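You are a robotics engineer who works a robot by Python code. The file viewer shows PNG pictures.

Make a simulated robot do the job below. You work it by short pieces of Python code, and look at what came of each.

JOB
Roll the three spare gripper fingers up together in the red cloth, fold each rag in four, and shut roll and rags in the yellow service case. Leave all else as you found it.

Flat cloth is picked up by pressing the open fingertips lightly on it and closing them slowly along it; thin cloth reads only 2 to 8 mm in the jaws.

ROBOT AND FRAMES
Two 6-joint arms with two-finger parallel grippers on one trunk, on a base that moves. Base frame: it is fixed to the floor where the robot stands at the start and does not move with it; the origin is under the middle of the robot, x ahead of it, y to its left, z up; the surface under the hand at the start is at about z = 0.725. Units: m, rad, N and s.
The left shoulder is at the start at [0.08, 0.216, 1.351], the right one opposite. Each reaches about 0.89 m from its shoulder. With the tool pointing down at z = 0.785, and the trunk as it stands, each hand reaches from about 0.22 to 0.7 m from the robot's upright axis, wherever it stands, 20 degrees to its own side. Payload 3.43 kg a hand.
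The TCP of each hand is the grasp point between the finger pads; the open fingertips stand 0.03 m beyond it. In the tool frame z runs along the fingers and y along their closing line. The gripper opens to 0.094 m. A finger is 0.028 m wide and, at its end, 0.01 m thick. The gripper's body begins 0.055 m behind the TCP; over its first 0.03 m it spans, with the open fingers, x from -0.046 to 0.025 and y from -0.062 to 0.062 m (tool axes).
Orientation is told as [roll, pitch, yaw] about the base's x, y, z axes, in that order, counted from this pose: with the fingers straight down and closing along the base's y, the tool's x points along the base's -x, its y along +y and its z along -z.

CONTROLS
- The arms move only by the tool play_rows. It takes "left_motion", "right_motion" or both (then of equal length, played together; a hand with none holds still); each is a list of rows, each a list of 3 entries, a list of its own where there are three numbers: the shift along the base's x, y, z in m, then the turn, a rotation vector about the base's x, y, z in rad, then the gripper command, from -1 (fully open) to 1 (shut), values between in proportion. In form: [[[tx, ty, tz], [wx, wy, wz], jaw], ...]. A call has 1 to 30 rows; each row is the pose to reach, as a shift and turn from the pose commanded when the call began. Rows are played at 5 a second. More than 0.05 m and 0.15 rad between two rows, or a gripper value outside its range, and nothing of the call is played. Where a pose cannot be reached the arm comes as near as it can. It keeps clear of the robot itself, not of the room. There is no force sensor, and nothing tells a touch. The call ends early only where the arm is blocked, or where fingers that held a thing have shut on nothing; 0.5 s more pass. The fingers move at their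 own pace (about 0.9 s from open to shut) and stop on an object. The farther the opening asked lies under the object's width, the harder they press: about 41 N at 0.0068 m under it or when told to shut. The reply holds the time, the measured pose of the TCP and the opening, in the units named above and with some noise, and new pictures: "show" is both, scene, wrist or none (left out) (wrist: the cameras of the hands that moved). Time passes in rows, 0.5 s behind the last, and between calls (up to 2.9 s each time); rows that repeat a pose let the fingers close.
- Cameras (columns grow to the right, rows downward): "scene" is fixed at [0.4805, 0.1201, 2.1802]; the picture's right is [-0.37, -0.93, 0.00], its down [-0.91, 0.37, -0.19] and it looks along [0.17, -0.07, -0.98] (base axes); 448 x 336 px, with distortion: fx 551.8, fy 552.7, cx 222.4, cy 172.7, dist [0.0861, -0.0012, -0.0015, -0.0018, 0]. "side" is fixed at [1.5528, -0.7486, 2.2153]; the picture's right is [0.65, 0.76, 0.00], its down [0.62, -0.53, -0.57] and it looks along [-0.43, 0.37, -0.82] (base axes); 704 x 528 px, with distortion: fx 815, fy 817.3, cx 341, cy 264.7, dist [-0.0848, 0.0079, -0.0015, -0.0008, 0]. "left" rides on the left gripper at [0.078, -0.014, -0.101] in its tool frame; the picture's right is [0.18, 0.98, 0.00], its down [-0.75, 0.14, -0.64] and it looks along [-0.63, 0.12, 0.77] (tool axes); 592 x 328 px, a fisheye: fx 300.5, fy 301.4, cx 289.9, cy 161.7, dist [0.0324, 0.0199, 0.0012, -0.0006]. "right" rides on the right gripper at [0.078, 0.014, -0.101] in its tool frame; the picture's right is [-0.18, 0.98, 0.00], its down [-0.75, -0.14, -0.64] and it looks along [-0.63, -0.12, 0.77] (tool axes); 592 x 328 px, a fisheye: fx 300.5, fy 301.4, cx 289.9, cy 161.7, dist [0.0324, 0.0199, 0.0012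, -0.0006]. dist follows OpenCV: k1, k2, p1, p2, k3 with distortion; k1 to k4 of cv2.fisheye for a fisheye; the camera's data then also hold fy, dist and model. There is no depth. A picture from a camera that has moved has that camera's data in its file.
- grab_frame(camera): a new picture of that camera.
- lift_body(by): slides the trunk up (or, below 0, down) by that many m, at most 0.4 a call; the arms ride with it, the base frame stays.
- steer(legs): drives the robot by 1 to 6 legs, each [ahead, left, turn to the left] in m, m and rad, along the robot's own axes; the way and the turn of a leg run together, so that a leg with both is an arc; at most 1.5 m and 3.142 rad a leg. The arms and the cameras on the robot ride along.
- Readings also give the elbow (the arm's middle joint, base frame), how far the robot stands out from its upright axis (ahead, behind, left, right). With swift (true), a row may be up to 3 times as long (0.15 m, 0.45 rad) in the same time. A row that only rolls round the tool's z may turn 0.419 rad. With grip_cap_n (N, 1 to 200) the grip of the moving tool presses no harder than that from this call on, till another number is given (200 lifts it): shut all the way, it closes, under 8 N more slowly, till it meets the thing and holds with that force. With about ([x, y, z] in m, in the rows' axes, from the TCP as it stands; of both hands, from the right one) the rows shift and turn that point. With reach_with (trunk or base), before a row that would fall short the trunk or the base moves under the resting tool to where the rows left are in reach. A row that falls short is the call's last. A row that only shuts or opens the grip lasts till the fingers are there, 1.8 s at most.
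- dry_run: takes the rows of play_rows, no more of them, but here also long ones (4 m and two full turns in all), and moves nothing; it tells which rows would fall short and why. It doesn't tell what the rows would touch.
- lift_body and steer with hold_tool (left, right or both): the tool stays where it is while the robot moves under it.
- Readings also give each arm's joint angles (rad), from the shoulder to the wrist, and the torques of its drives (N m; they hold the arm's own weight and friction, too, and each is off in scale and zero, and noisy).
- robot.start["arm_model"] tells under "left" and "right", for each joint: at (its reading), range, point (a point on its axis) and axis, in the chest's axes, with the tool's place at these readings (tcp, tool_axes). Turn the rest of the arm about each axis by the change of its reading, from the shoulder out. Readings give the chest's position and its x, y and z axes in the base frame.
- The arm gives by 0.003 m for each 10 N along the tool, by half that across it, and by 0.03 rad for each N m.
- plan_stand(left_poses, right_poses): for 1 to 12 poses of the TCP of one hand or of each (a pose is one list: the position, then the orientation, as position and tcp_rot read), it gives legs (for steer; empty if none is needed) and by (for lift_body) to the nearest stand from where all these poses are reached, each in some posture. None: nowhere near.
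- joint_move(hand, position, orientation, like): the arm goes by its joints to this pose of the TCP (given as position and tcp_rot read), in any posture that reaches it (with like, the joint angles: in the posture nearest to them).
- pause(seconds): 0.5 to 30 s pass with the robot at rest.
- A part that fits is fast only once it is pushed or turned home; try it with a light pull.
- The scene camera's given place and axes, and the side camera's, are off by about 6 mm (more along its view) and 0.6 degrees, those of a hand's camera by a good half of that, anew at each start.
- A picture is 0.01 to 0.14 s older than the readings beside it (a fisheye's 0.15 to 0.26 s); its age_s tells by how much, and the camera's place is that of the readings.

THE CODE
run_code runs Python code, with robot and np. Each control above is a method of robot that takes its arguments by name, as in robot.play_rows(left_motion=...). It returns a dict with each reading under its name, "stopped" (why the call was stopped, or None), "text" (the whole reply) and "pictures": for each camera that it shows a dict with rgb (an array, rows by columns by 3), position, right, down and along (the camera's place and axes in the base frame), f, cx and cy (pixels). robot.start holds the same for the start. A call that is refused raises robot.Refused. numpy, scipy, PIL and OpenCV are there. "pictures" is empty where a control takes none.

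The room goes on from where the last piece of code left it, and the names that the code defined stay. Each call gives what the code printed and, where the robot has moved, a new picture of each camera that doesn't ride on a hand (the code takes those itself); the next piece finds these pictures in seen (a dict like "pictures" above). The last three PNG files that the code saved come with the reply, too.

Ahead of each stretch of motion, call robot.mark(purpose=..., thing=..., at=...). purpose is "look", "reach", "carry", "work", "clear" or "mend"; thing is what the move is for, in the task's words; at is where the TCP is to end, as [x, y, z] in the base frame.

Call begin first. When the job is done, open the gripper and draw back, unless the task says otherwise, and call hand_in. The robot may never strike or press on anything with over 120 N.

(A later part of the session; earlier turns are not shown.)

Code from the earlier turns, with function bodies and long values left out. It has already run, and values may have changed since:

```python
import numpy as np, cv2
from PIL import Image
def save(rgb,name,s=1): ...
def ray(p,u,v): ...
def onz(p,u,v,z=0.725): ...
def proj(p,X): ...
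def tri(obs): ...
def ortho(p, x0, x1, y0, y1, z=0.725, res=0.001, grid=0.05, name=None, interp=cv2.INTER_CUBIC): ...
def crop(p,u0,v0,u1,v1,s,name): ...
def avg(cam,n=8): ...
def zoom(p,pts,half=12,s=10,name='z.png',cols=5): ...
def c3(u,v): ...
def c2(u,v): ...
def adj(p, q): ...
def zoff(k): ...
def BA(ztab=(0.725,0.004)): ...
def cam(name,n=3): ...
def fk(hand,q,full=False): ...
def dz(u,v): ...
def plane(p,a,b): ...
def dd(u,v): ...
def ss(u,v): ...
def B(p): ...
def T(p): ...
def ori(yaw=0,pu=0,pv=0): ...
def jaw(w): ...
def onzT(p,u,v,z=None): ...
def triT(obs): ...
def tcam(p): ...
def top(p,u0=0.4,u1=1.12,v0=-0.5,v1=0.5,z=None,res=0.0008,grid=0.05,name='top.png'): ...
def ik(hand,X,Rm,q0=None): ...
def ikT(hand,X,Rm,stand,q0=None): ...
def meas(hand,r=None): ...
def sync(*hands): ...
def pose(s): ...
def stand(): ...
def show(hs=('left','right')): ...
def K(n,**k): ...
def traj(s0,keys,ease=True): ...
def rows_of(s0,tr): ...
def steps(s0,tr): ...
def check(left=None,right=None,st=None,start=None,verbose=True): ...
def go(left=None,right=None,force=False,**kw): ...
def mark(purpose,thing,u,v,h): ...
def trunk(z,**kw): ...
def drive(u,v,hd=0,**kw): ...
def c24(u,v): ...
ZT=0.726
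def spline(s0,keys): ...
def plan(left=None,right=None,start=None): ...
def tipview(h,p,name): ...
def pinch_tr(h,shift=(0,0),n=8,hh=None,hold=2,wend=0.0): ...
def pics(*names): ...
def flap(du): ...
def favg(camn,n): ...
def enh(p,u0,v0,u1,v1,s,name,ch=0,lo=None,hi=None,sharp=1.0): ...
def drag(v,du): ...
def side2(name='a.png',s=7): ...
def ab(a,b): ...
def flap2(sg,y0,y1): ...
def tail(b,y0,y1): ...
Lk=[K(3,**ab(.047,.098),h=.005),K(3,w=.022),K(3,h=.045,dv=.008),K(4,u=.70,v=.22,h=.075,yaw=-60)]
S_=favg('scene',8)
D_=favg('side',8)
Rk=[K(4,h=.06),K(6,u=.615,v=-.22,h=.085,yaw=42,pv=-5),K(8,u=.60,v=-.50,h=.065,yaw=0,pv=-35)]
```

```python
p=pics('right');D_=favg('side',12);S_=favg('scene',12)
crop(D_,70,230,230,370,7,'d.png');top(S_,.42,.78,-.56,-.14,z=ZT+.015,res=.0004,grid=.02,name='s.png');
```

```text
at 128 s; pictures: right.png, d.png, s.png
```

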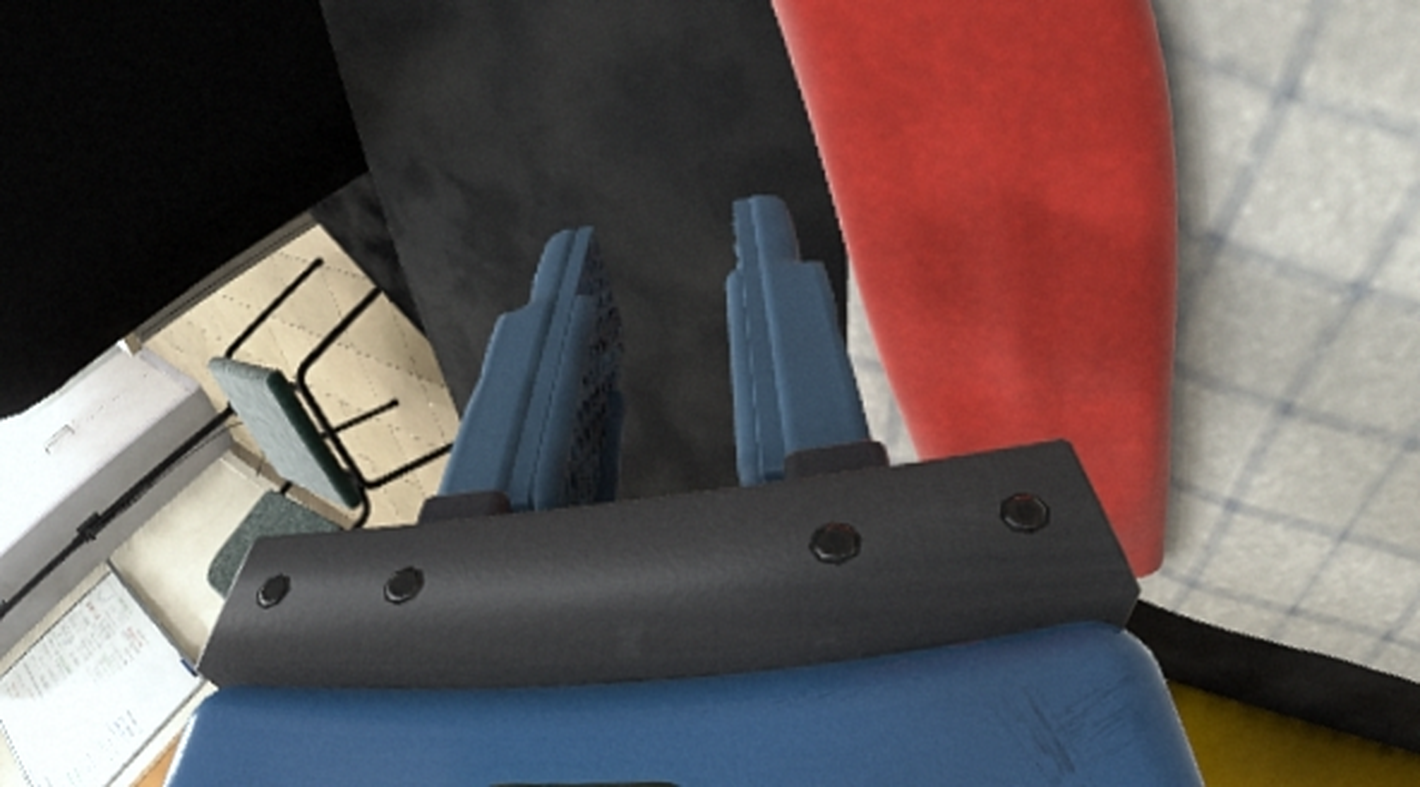

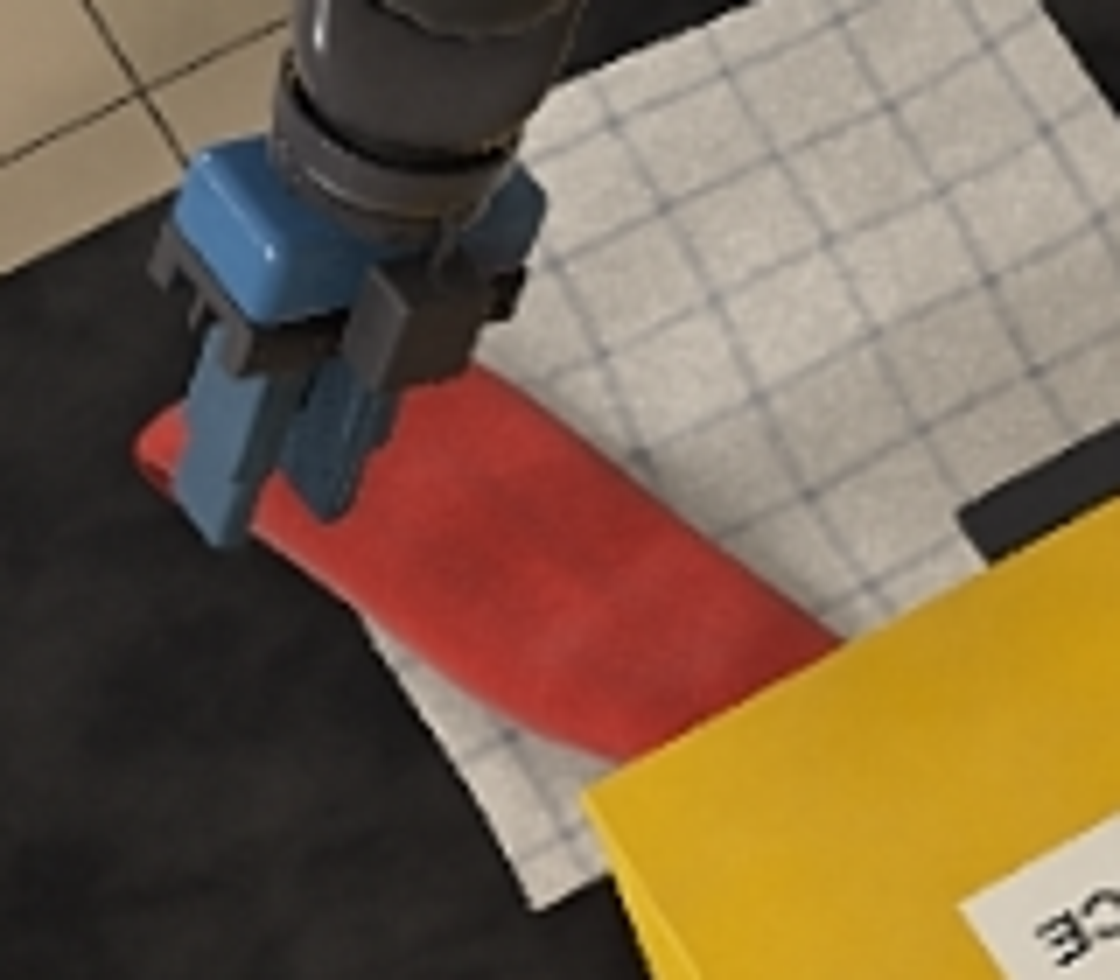

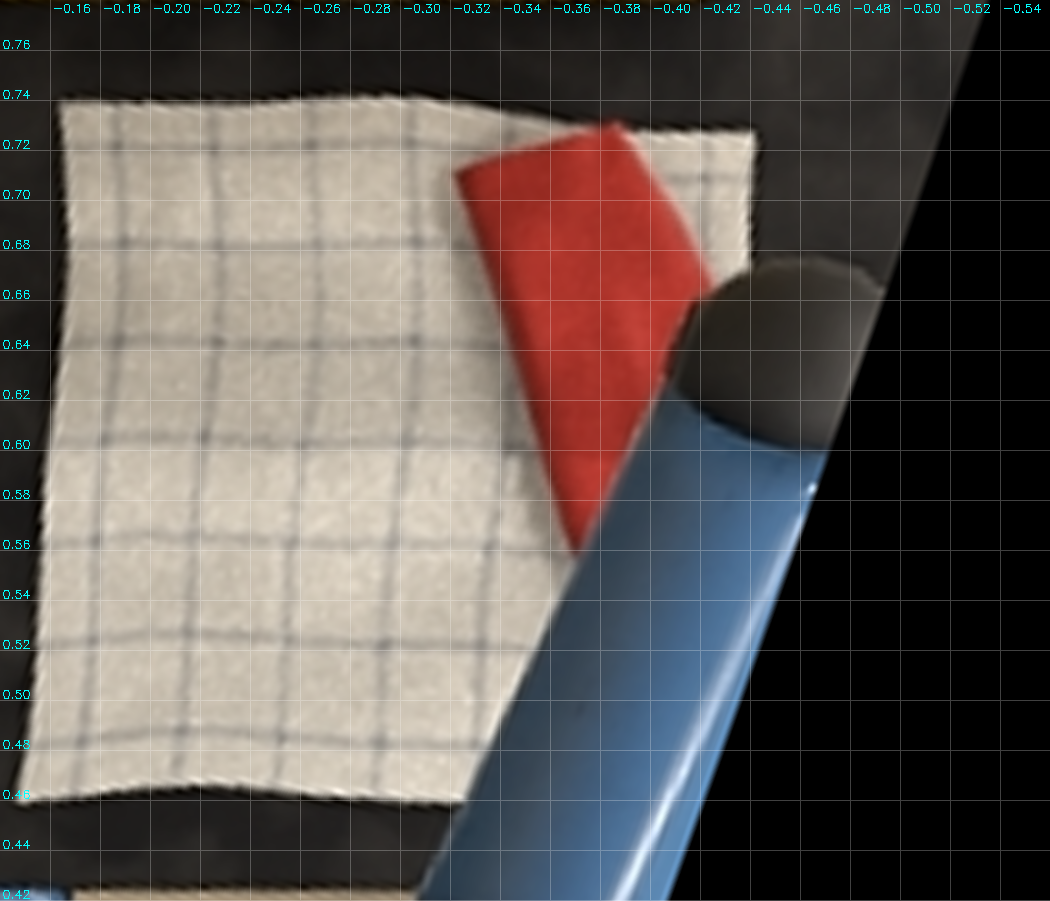

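```python
Ra=p['right']
def redmask(q):
    a=q['rgb'].astype(float);return (a[...,0]>1.45*a[...,1])&(a[...,0]>70)&(a[...,1]<1.25*a[...,2])
def section(cams,c,angd,stations,name,hw=.07):
    ax=np.array([np.cos(np.radians(angd)),np.sin(np.radians(angd))]);nn=np.array([-ax[1],ax[0]]);tiles=[]
    for s in stations:
        tt,hh=np.meshgrid(np.arange(hw,-hw,-.0004),np.arange(.06,0,-.0004))
        X=np.c_[(np.array(c)+s*ax+tt.reshape(-1,1)*nn),ZT+hh.ravel()];im=np.zeros(tt.shape+(3,),np.uint8)
        for i,q in enumerate(cams):
            uv=proj(q,B(X)).astype(np.float32);m=cv2.remap(cv2.GaussianBlur(redmask(q).astype(np.float32),(0,0),.6),uv[:,0].reshape(tt.shape),uv[:,1].reshape(tt.shape),cv2.INTER_LINEAR)
            im[...,i]=(m>.5)*200
        im[::25]=90;im[:,::25]=90;cv2.putText(im,'s=%.2f'%s,(3,14),0,.5,(255,255,255),1);tiles.append(im)
    while len(tiles)%3: tiles.append(tiles[0]*0)
    Image.fromarray(np.vstack([np.hstack(tiles[i:i+3]) for i in range(0,len(tiles),3)])).save(name)
section([Ra,D_,S_],(.606,-.393),17,[-.06,-.03,0,.03,.06,.09],'sec.png')
top(D_,.42,.78,-.56,-.14,z=ZT+.015,res=.0004,grid=.02,name='d.png');top(Ra,.5,.78,-.52,-.28,z=ZT+.015,res=.0003,grid=.02,name='r.png');
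```

```text
at 128 s; pictures: sec.png, d.png, r.png
```

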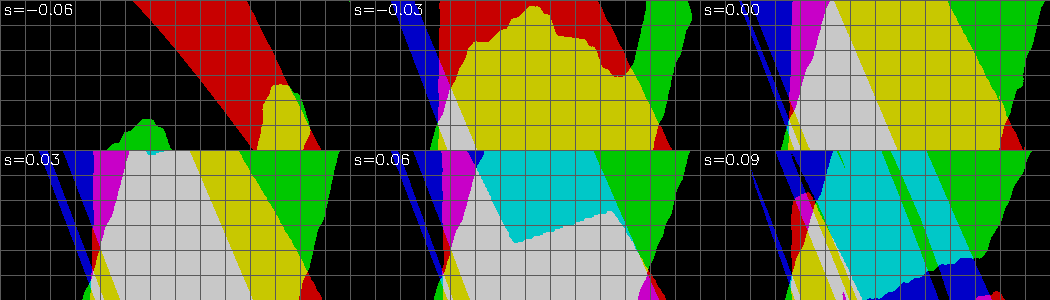

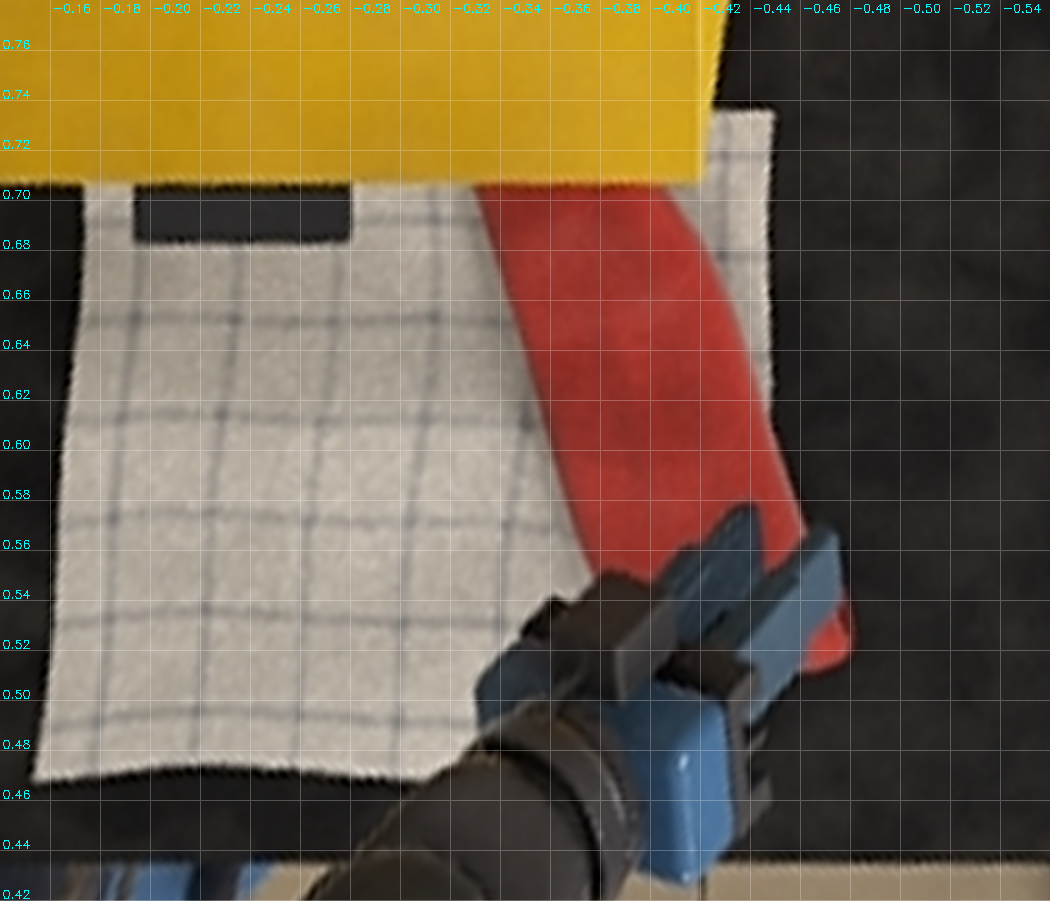

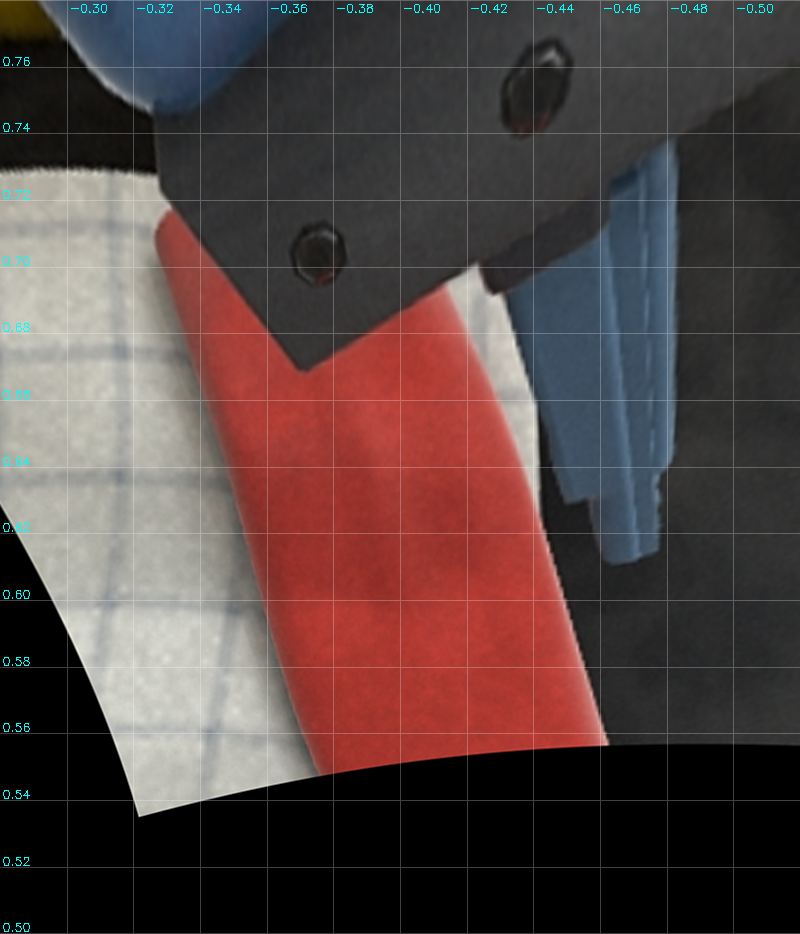

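```python
Lf=favg('left',10);print(proj(Lf,B([[.606,-.393,ZT+.02],[.5,-.43,ZT+.01],[.72,-.36,ZT+.01]])));crop(Lf,0,150,150,300,7,'l.png')
Rf=favg('right',10);enh(Rf,300,0,510,250,5,'r.png',lo=120,hi=220,sharp=0)
```

```text
[[ 55.15967338 287.36960151]
 [ 11.7271533  265.11272745]
 [110.56283436 302.14436571]]
at 128 s; pictures: l.png, r.png
```

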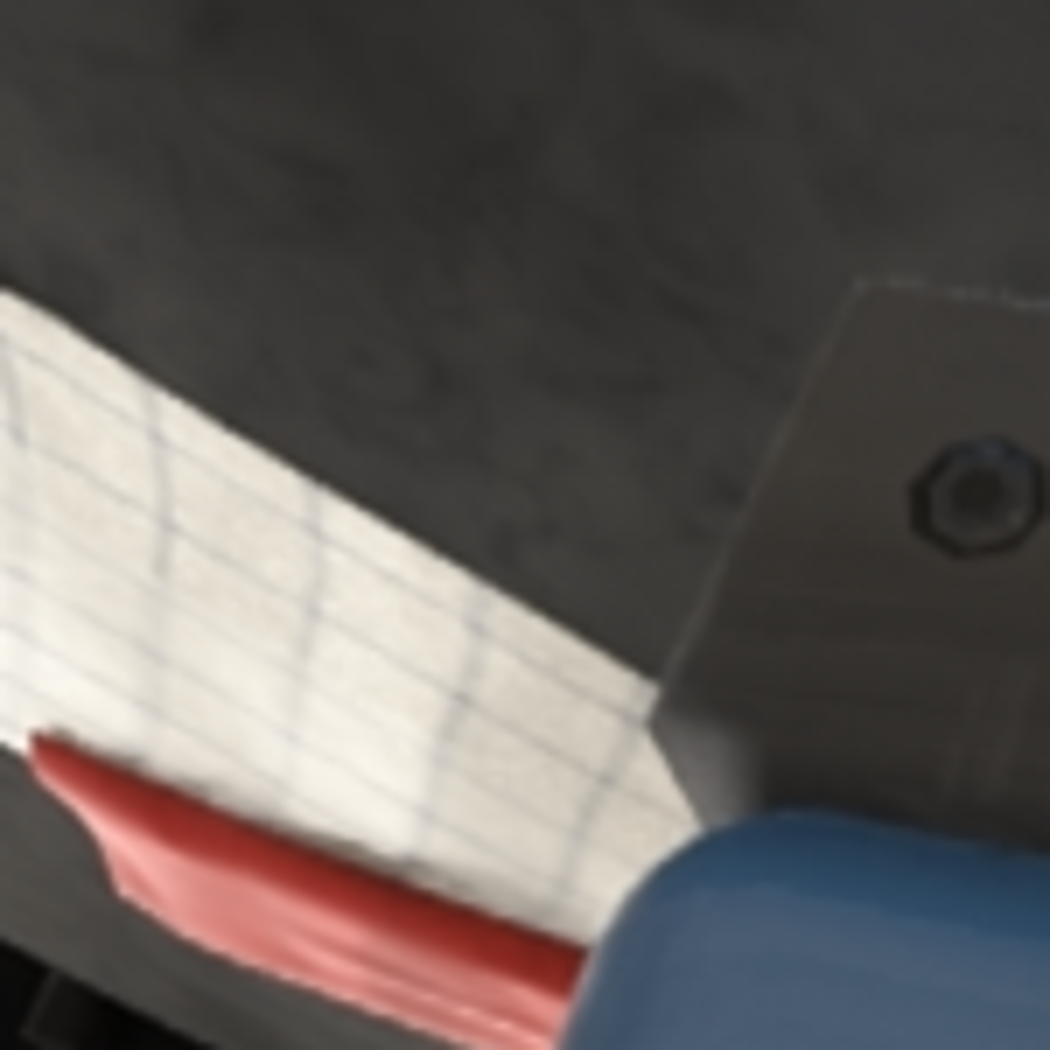

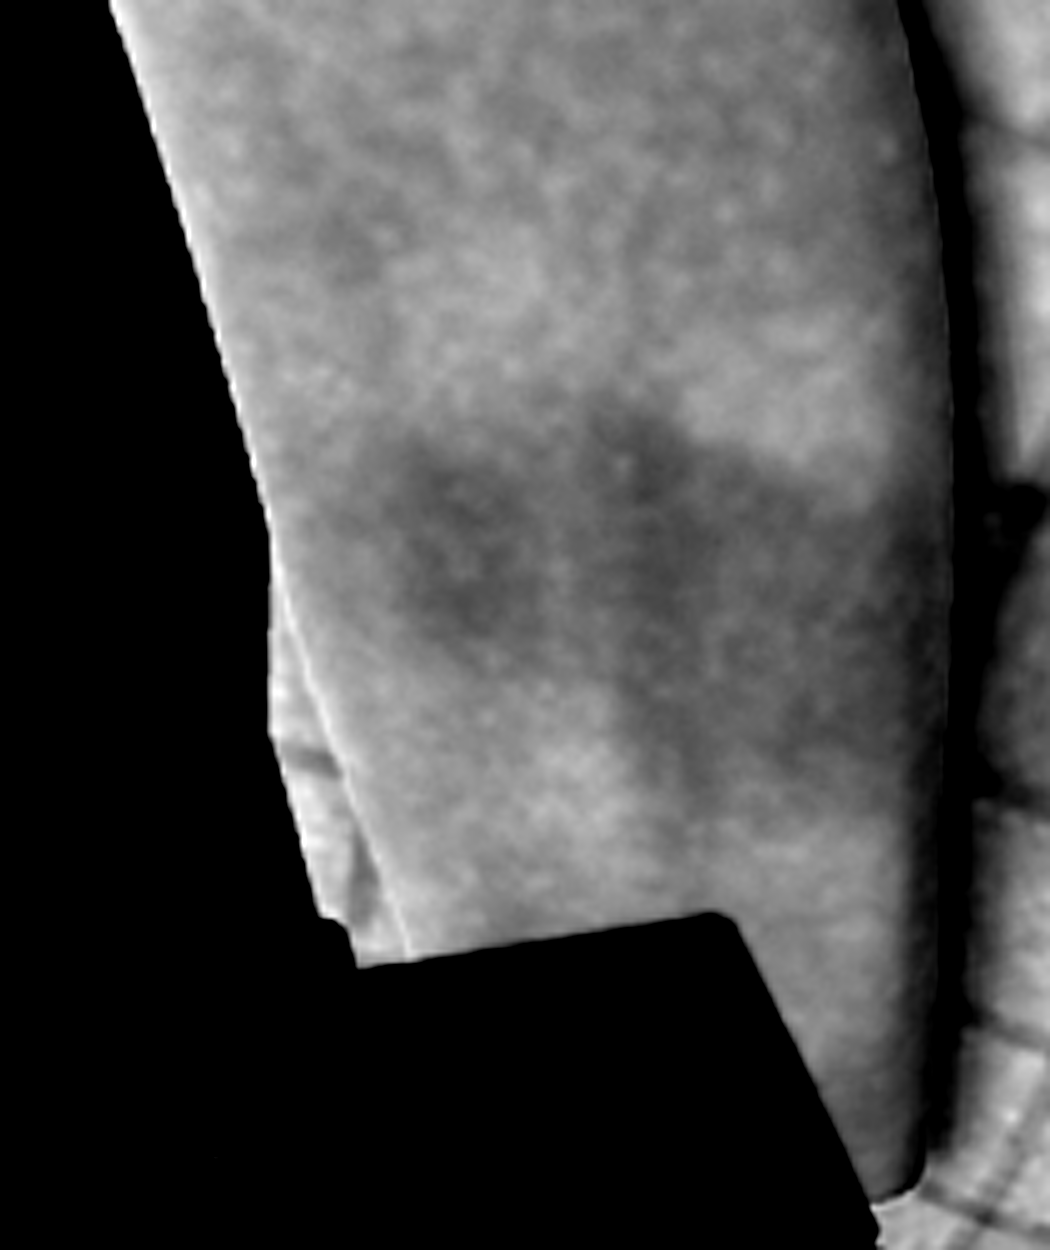

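```python
Rk=[K(4,u=.609,v=-.404,h=.06,yaw=17,pu=0,pv=0,w=.094),K(1)]
mark('mend','roll',.609,-.402,.002)
go(None,Rk);Ra=cam('right');save(Ra['rgb'],'right.png',2.4);top(Ra,.5,.78,-.52,-.28,z=ZT+.012,res=.0003,grid=.02,name='r.png');
```

```text
right meas [0.6094, -0.4036, 0.0598, 16.9, 0.1, -0.2, 0.0925] err mm [ 0.4  0.4 -0.2] tq [0.48, 5.12, 0.77, 6.41, -0.12, 0.05, -0.06]
t 129.3 stand [ 0.276 -0.009 -0.027  1.41 ] stopped None
at 129 s; pictures: scene, side, right.png, r.png
```

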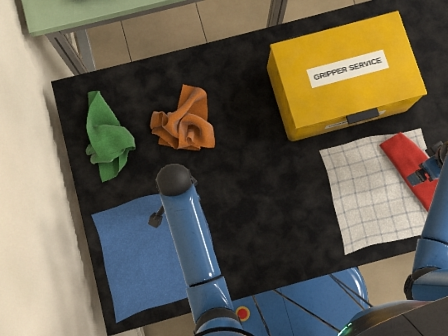

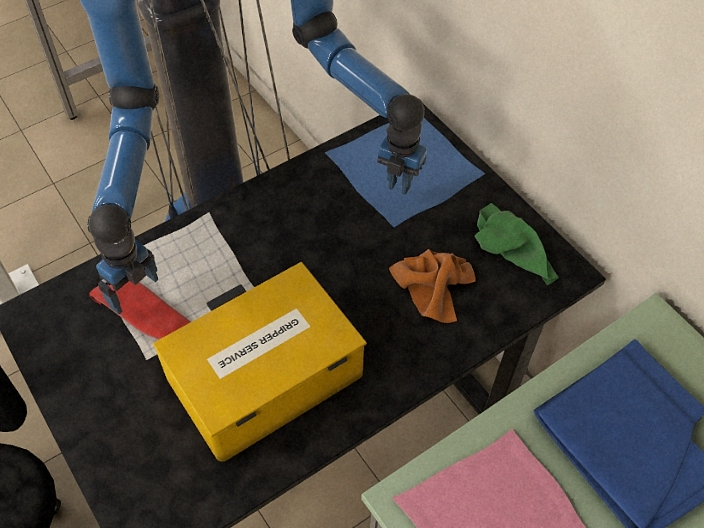

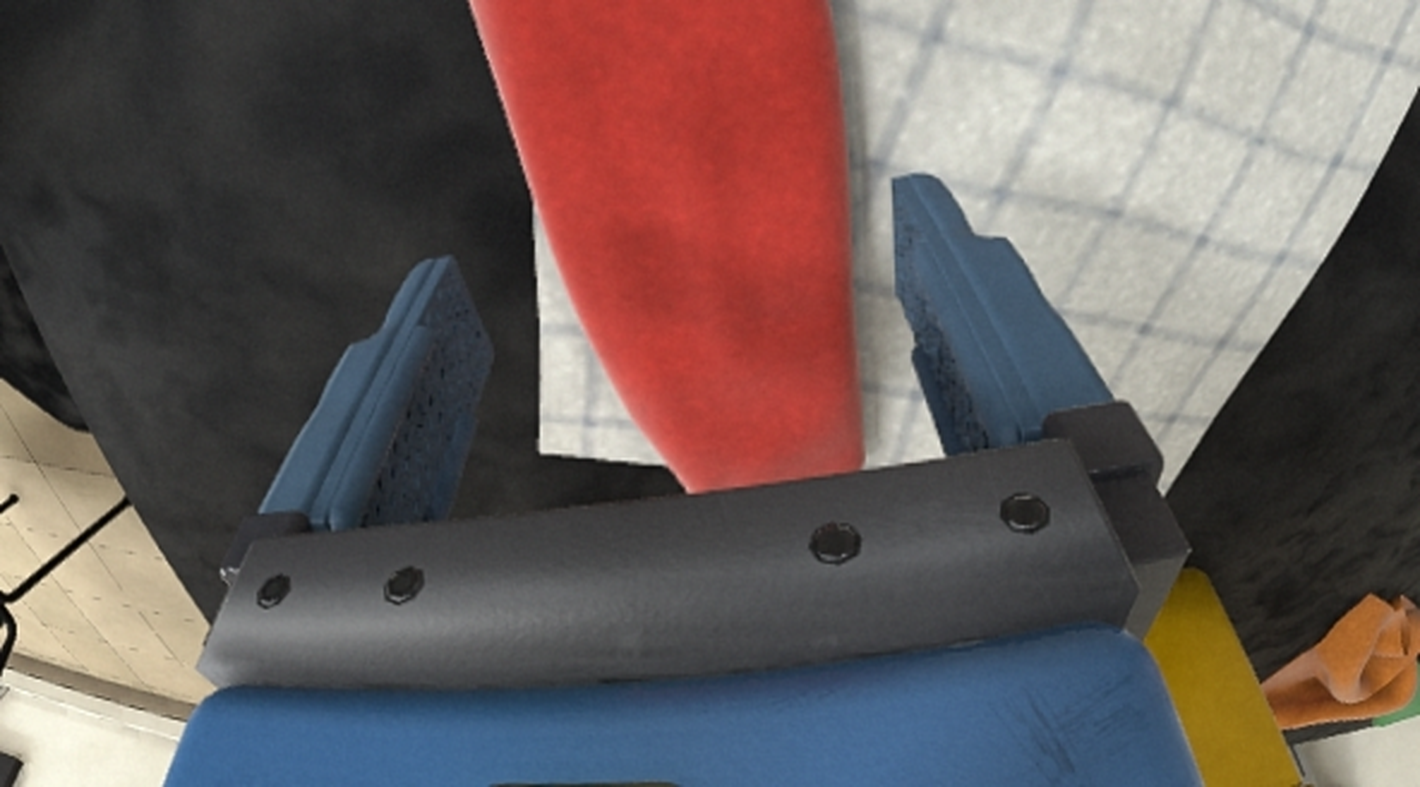

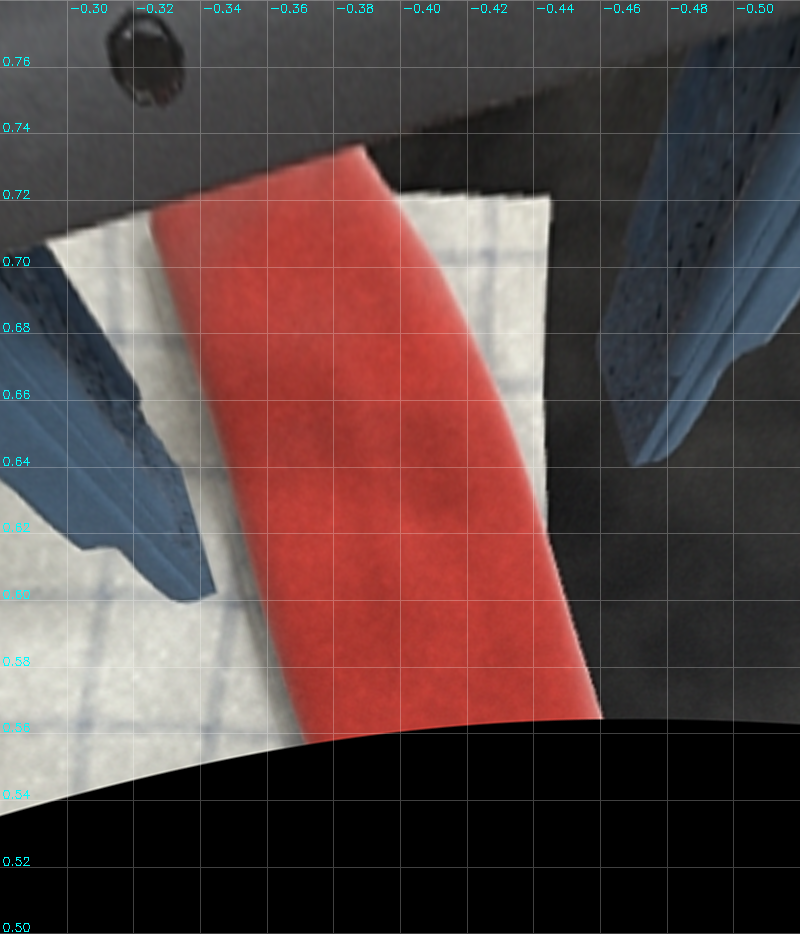

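```python
go(None,[K(4,u=.609,v=-.4015,h=.0018)])
tr=pinch_tr('right',(-.003,.009),n=8,wend=.045,hold=0);e=tr[-1].copy();e[6]=0;tr=np.vstack([tr,[e]*4])
go(None,tr,grip_cap_n=38)
p=pics('right');crop(cam('side',6),70,230,230,370,7,'d.png')
```

```text
right meas [0.6087, -0.4019, 0.0014, 16.9, 0.1, -0.2, 0.0925] err mm [-0.3 -0.4 -0.4] tq [0.11, 4.84, 0.81, 6.59, -0.19, 0.04, -0.1]
t 130.5 stand [ 0.276 -0.009 -0.027  1.41 ] stopped None
right meas [0.6065, -0.3914, 0.0048, 16.9, 0.2, 0.7, 0.039] err mm [0.5 1.1 3. ] tq [-0.01, 3.54, 0.66, 4.75, -0.66, 0.4, -0.06]
t 133.1 stand [ 0.275 -0.008 -0.021  1.41 ] stopped None
at 134 s; pictures: scene, side, right.png, d.png
```

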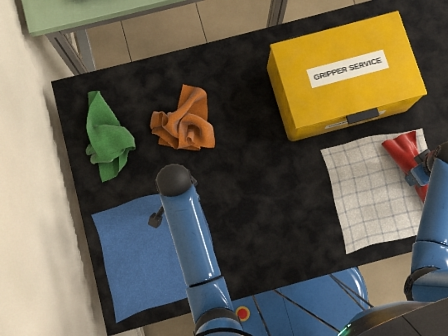

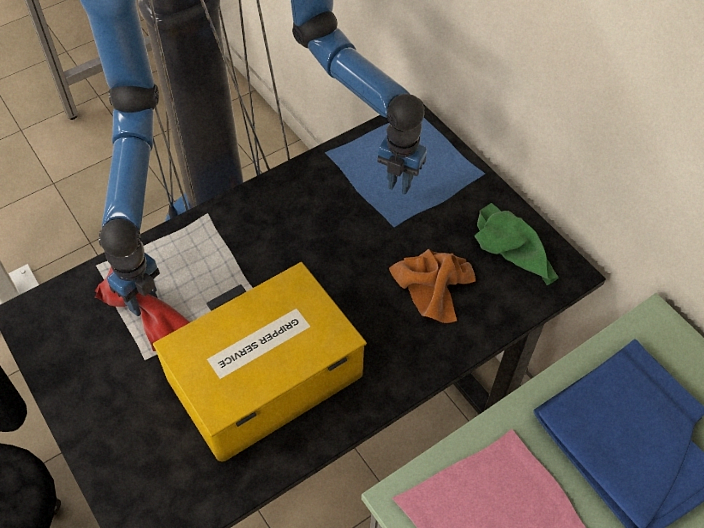

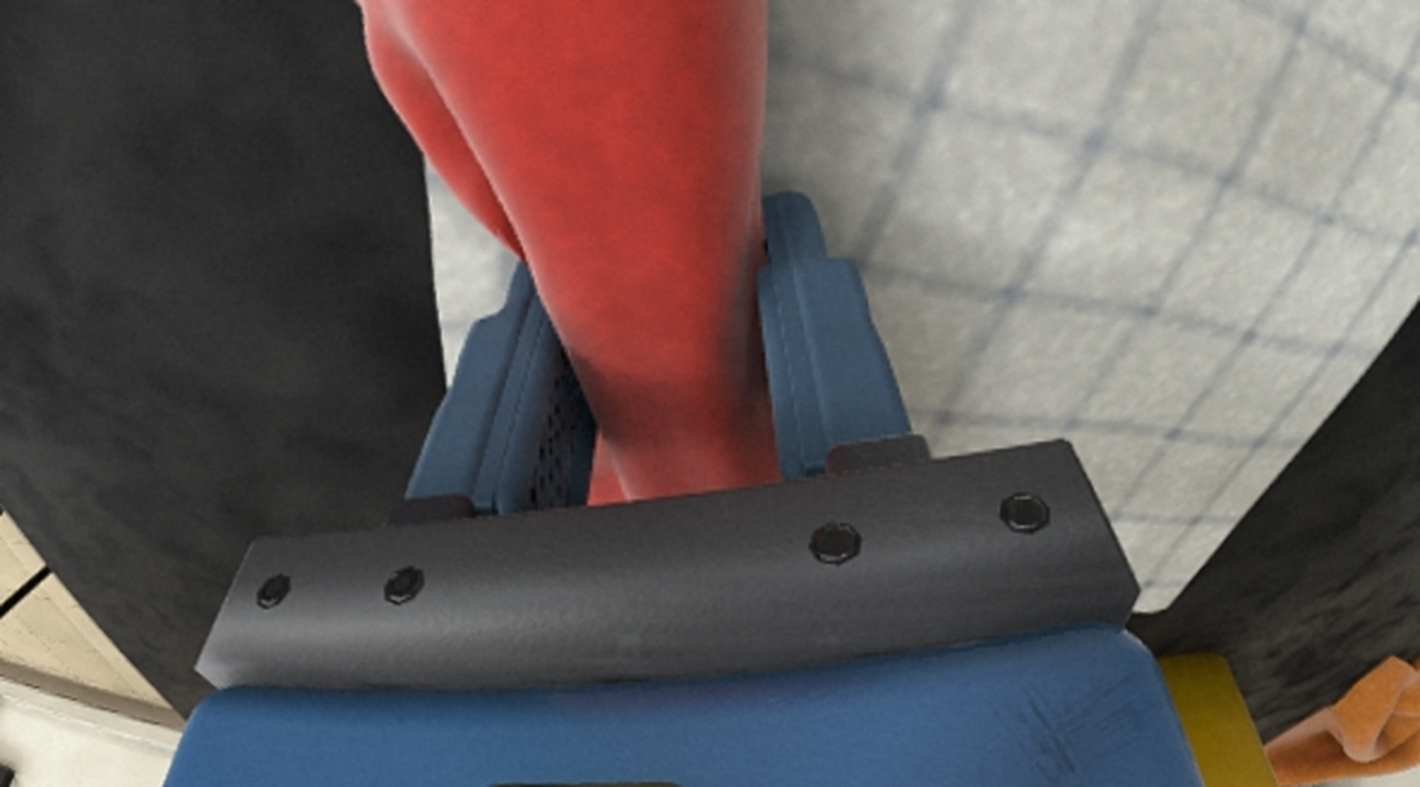

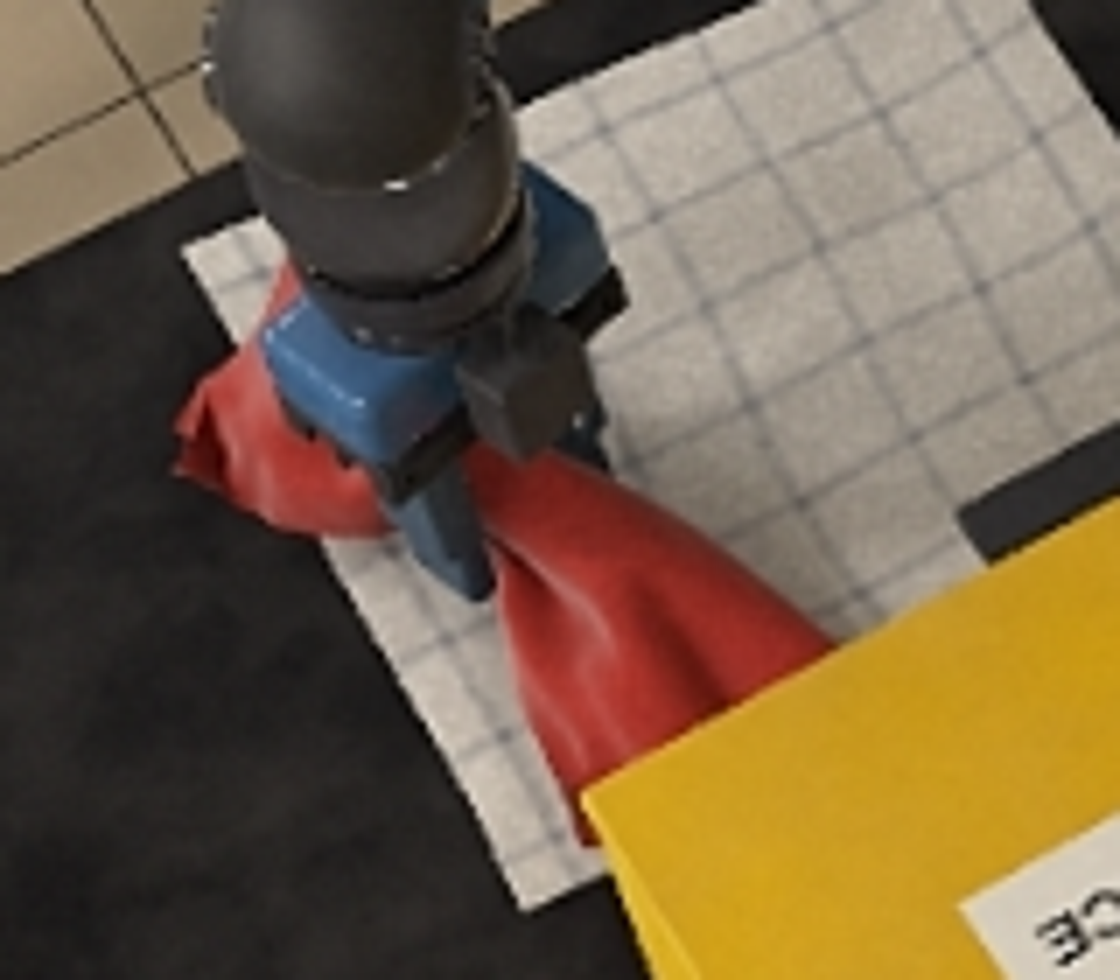

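```python
mark('mend','roll',.62,0,.004)
go(None,[K(3,h=.024)])
p=pics('right');crop(cam('side',4),70,230,230,370,7,'d.png');crop(cam('left',4),0,150,150,310,6,'l.png');print(robot.grab_frame(camera='scene')['text'])
```

```text
right meas [0.6063, -0.3927, 0.0238, 17.0, -0.0, 0.0, 0.038] err mm [ 0.3 -0.2 -0.2] tq [-0.47, 5.91, 0.75, 7.4, -0.23, -0.16, -0.07]
t 134.7 stand [ 0.276 -0.009 -0.021  1.41 ] stopped None
taken
at 135 s; pictures: scene, side, right.png, d.png, l.png
```

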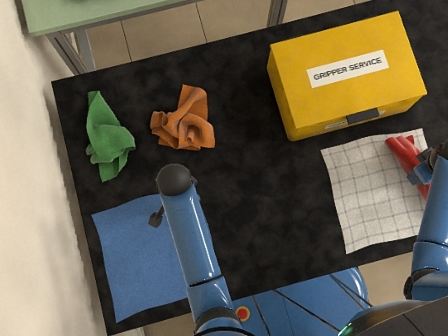

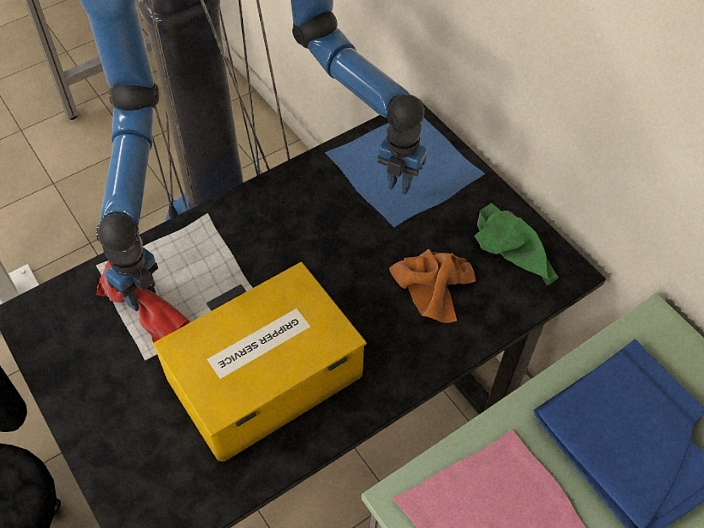

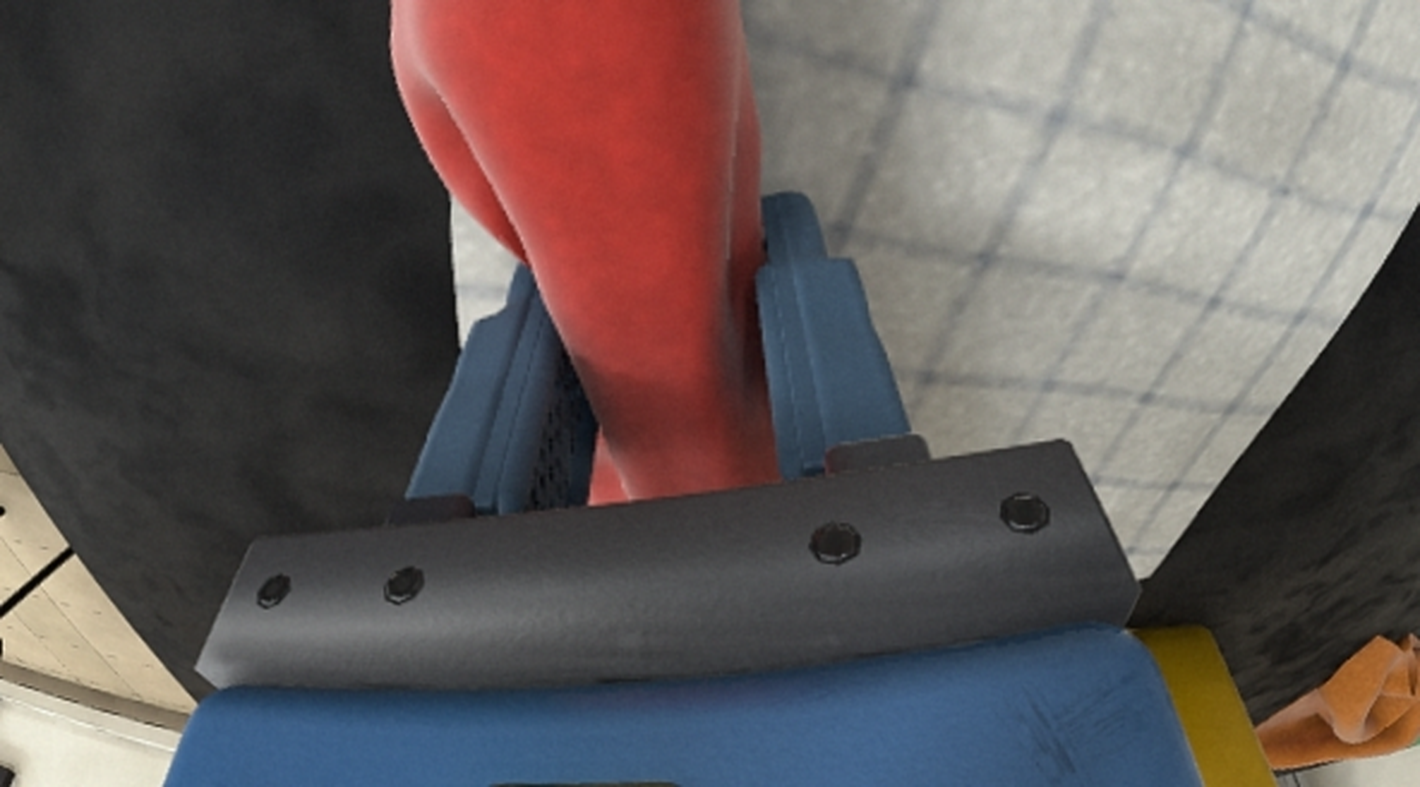

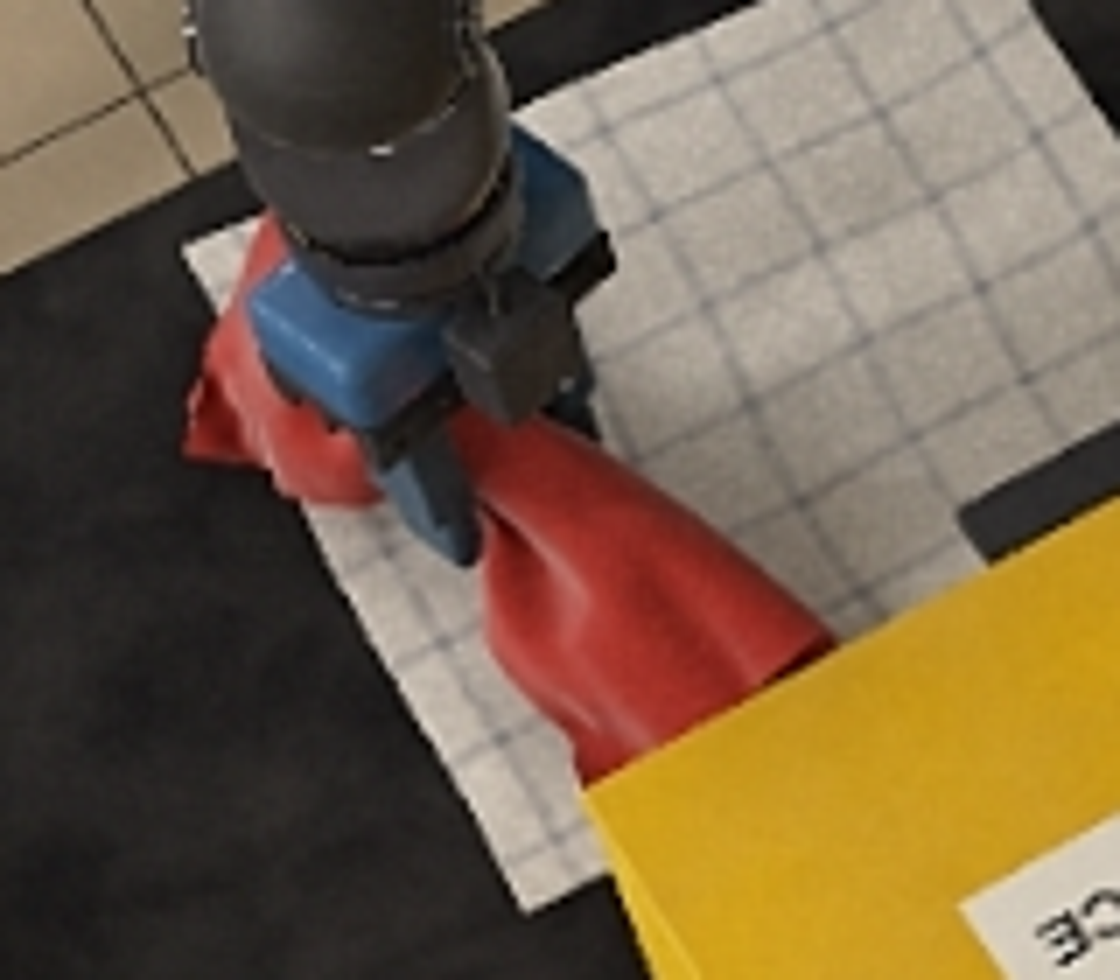

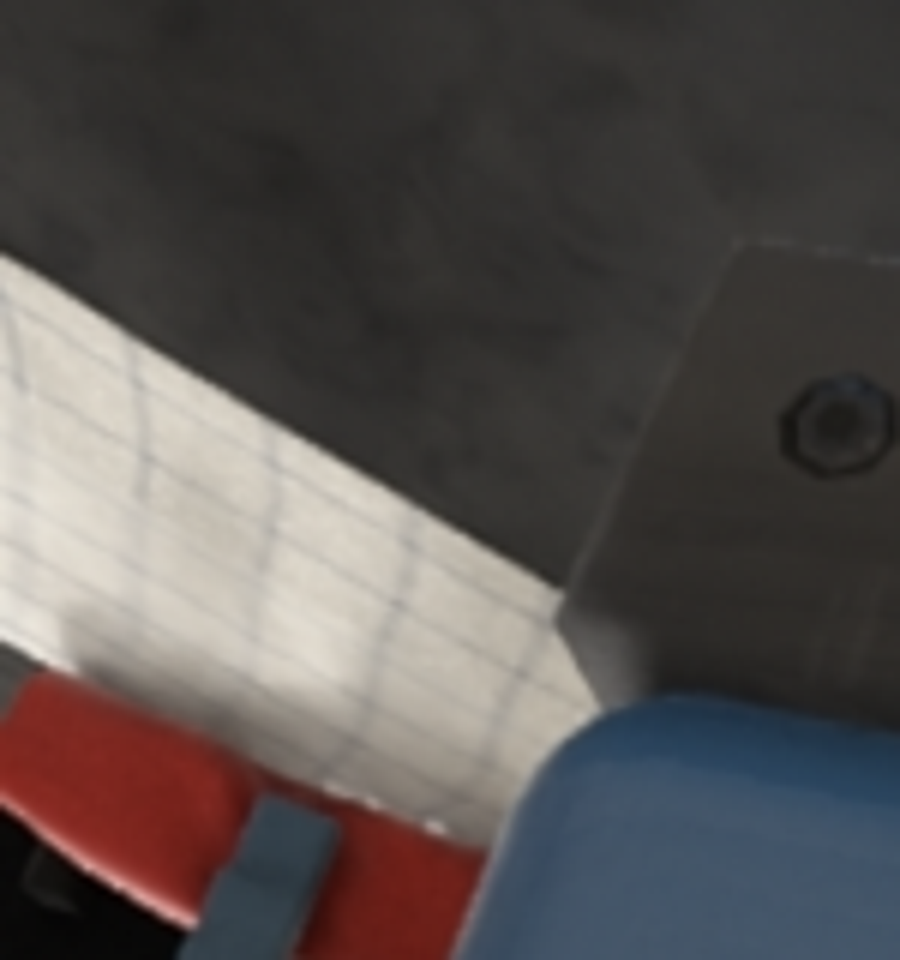

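```python
import inspect
ps=pics('side','right','scene')
show()
print(stand())
import dis
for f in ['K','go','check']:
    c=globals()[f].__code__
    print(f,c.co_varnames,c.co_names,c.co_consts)
```

```text
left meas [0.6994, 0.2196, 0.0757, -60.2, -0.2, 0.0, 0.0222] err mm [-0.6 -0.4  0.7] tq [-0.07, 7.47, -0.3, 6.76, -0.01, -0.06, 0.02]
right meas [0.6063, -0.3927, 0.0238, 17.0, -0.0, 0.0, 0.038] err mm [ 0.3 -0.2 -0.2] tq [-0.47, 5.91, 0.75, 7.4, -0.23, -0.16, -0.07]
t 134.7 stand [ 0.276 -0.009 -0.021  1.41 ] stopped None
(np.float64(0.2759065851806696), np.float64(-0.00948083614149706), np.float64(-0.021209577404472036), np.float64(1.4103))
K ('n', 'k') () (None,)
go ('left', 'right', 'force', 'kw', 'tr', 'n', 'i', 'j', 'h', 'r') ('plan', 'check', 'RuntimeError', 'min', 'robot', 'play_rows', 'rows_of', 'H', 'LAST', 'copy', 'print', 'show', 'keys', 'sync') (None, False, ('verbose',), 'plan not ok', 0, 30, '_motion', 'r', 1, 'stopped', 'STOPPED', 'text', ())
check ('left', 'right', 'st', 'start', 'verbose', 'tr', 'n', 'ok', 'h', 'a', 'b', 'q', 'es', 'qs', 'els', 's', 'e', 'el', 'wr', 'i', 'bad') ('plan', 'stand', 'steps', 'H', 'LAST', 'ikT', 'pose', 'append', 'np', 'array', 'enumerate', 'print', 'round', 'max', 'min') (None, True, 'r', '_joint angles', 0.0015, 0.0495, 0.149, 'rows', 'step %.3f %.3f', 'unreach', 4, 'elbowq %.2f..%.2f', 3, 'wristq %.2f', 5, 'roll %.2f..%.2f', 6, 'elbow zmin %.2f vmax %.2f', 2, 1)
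at 135 s; pictures: side.png, right.png, scene.png
```

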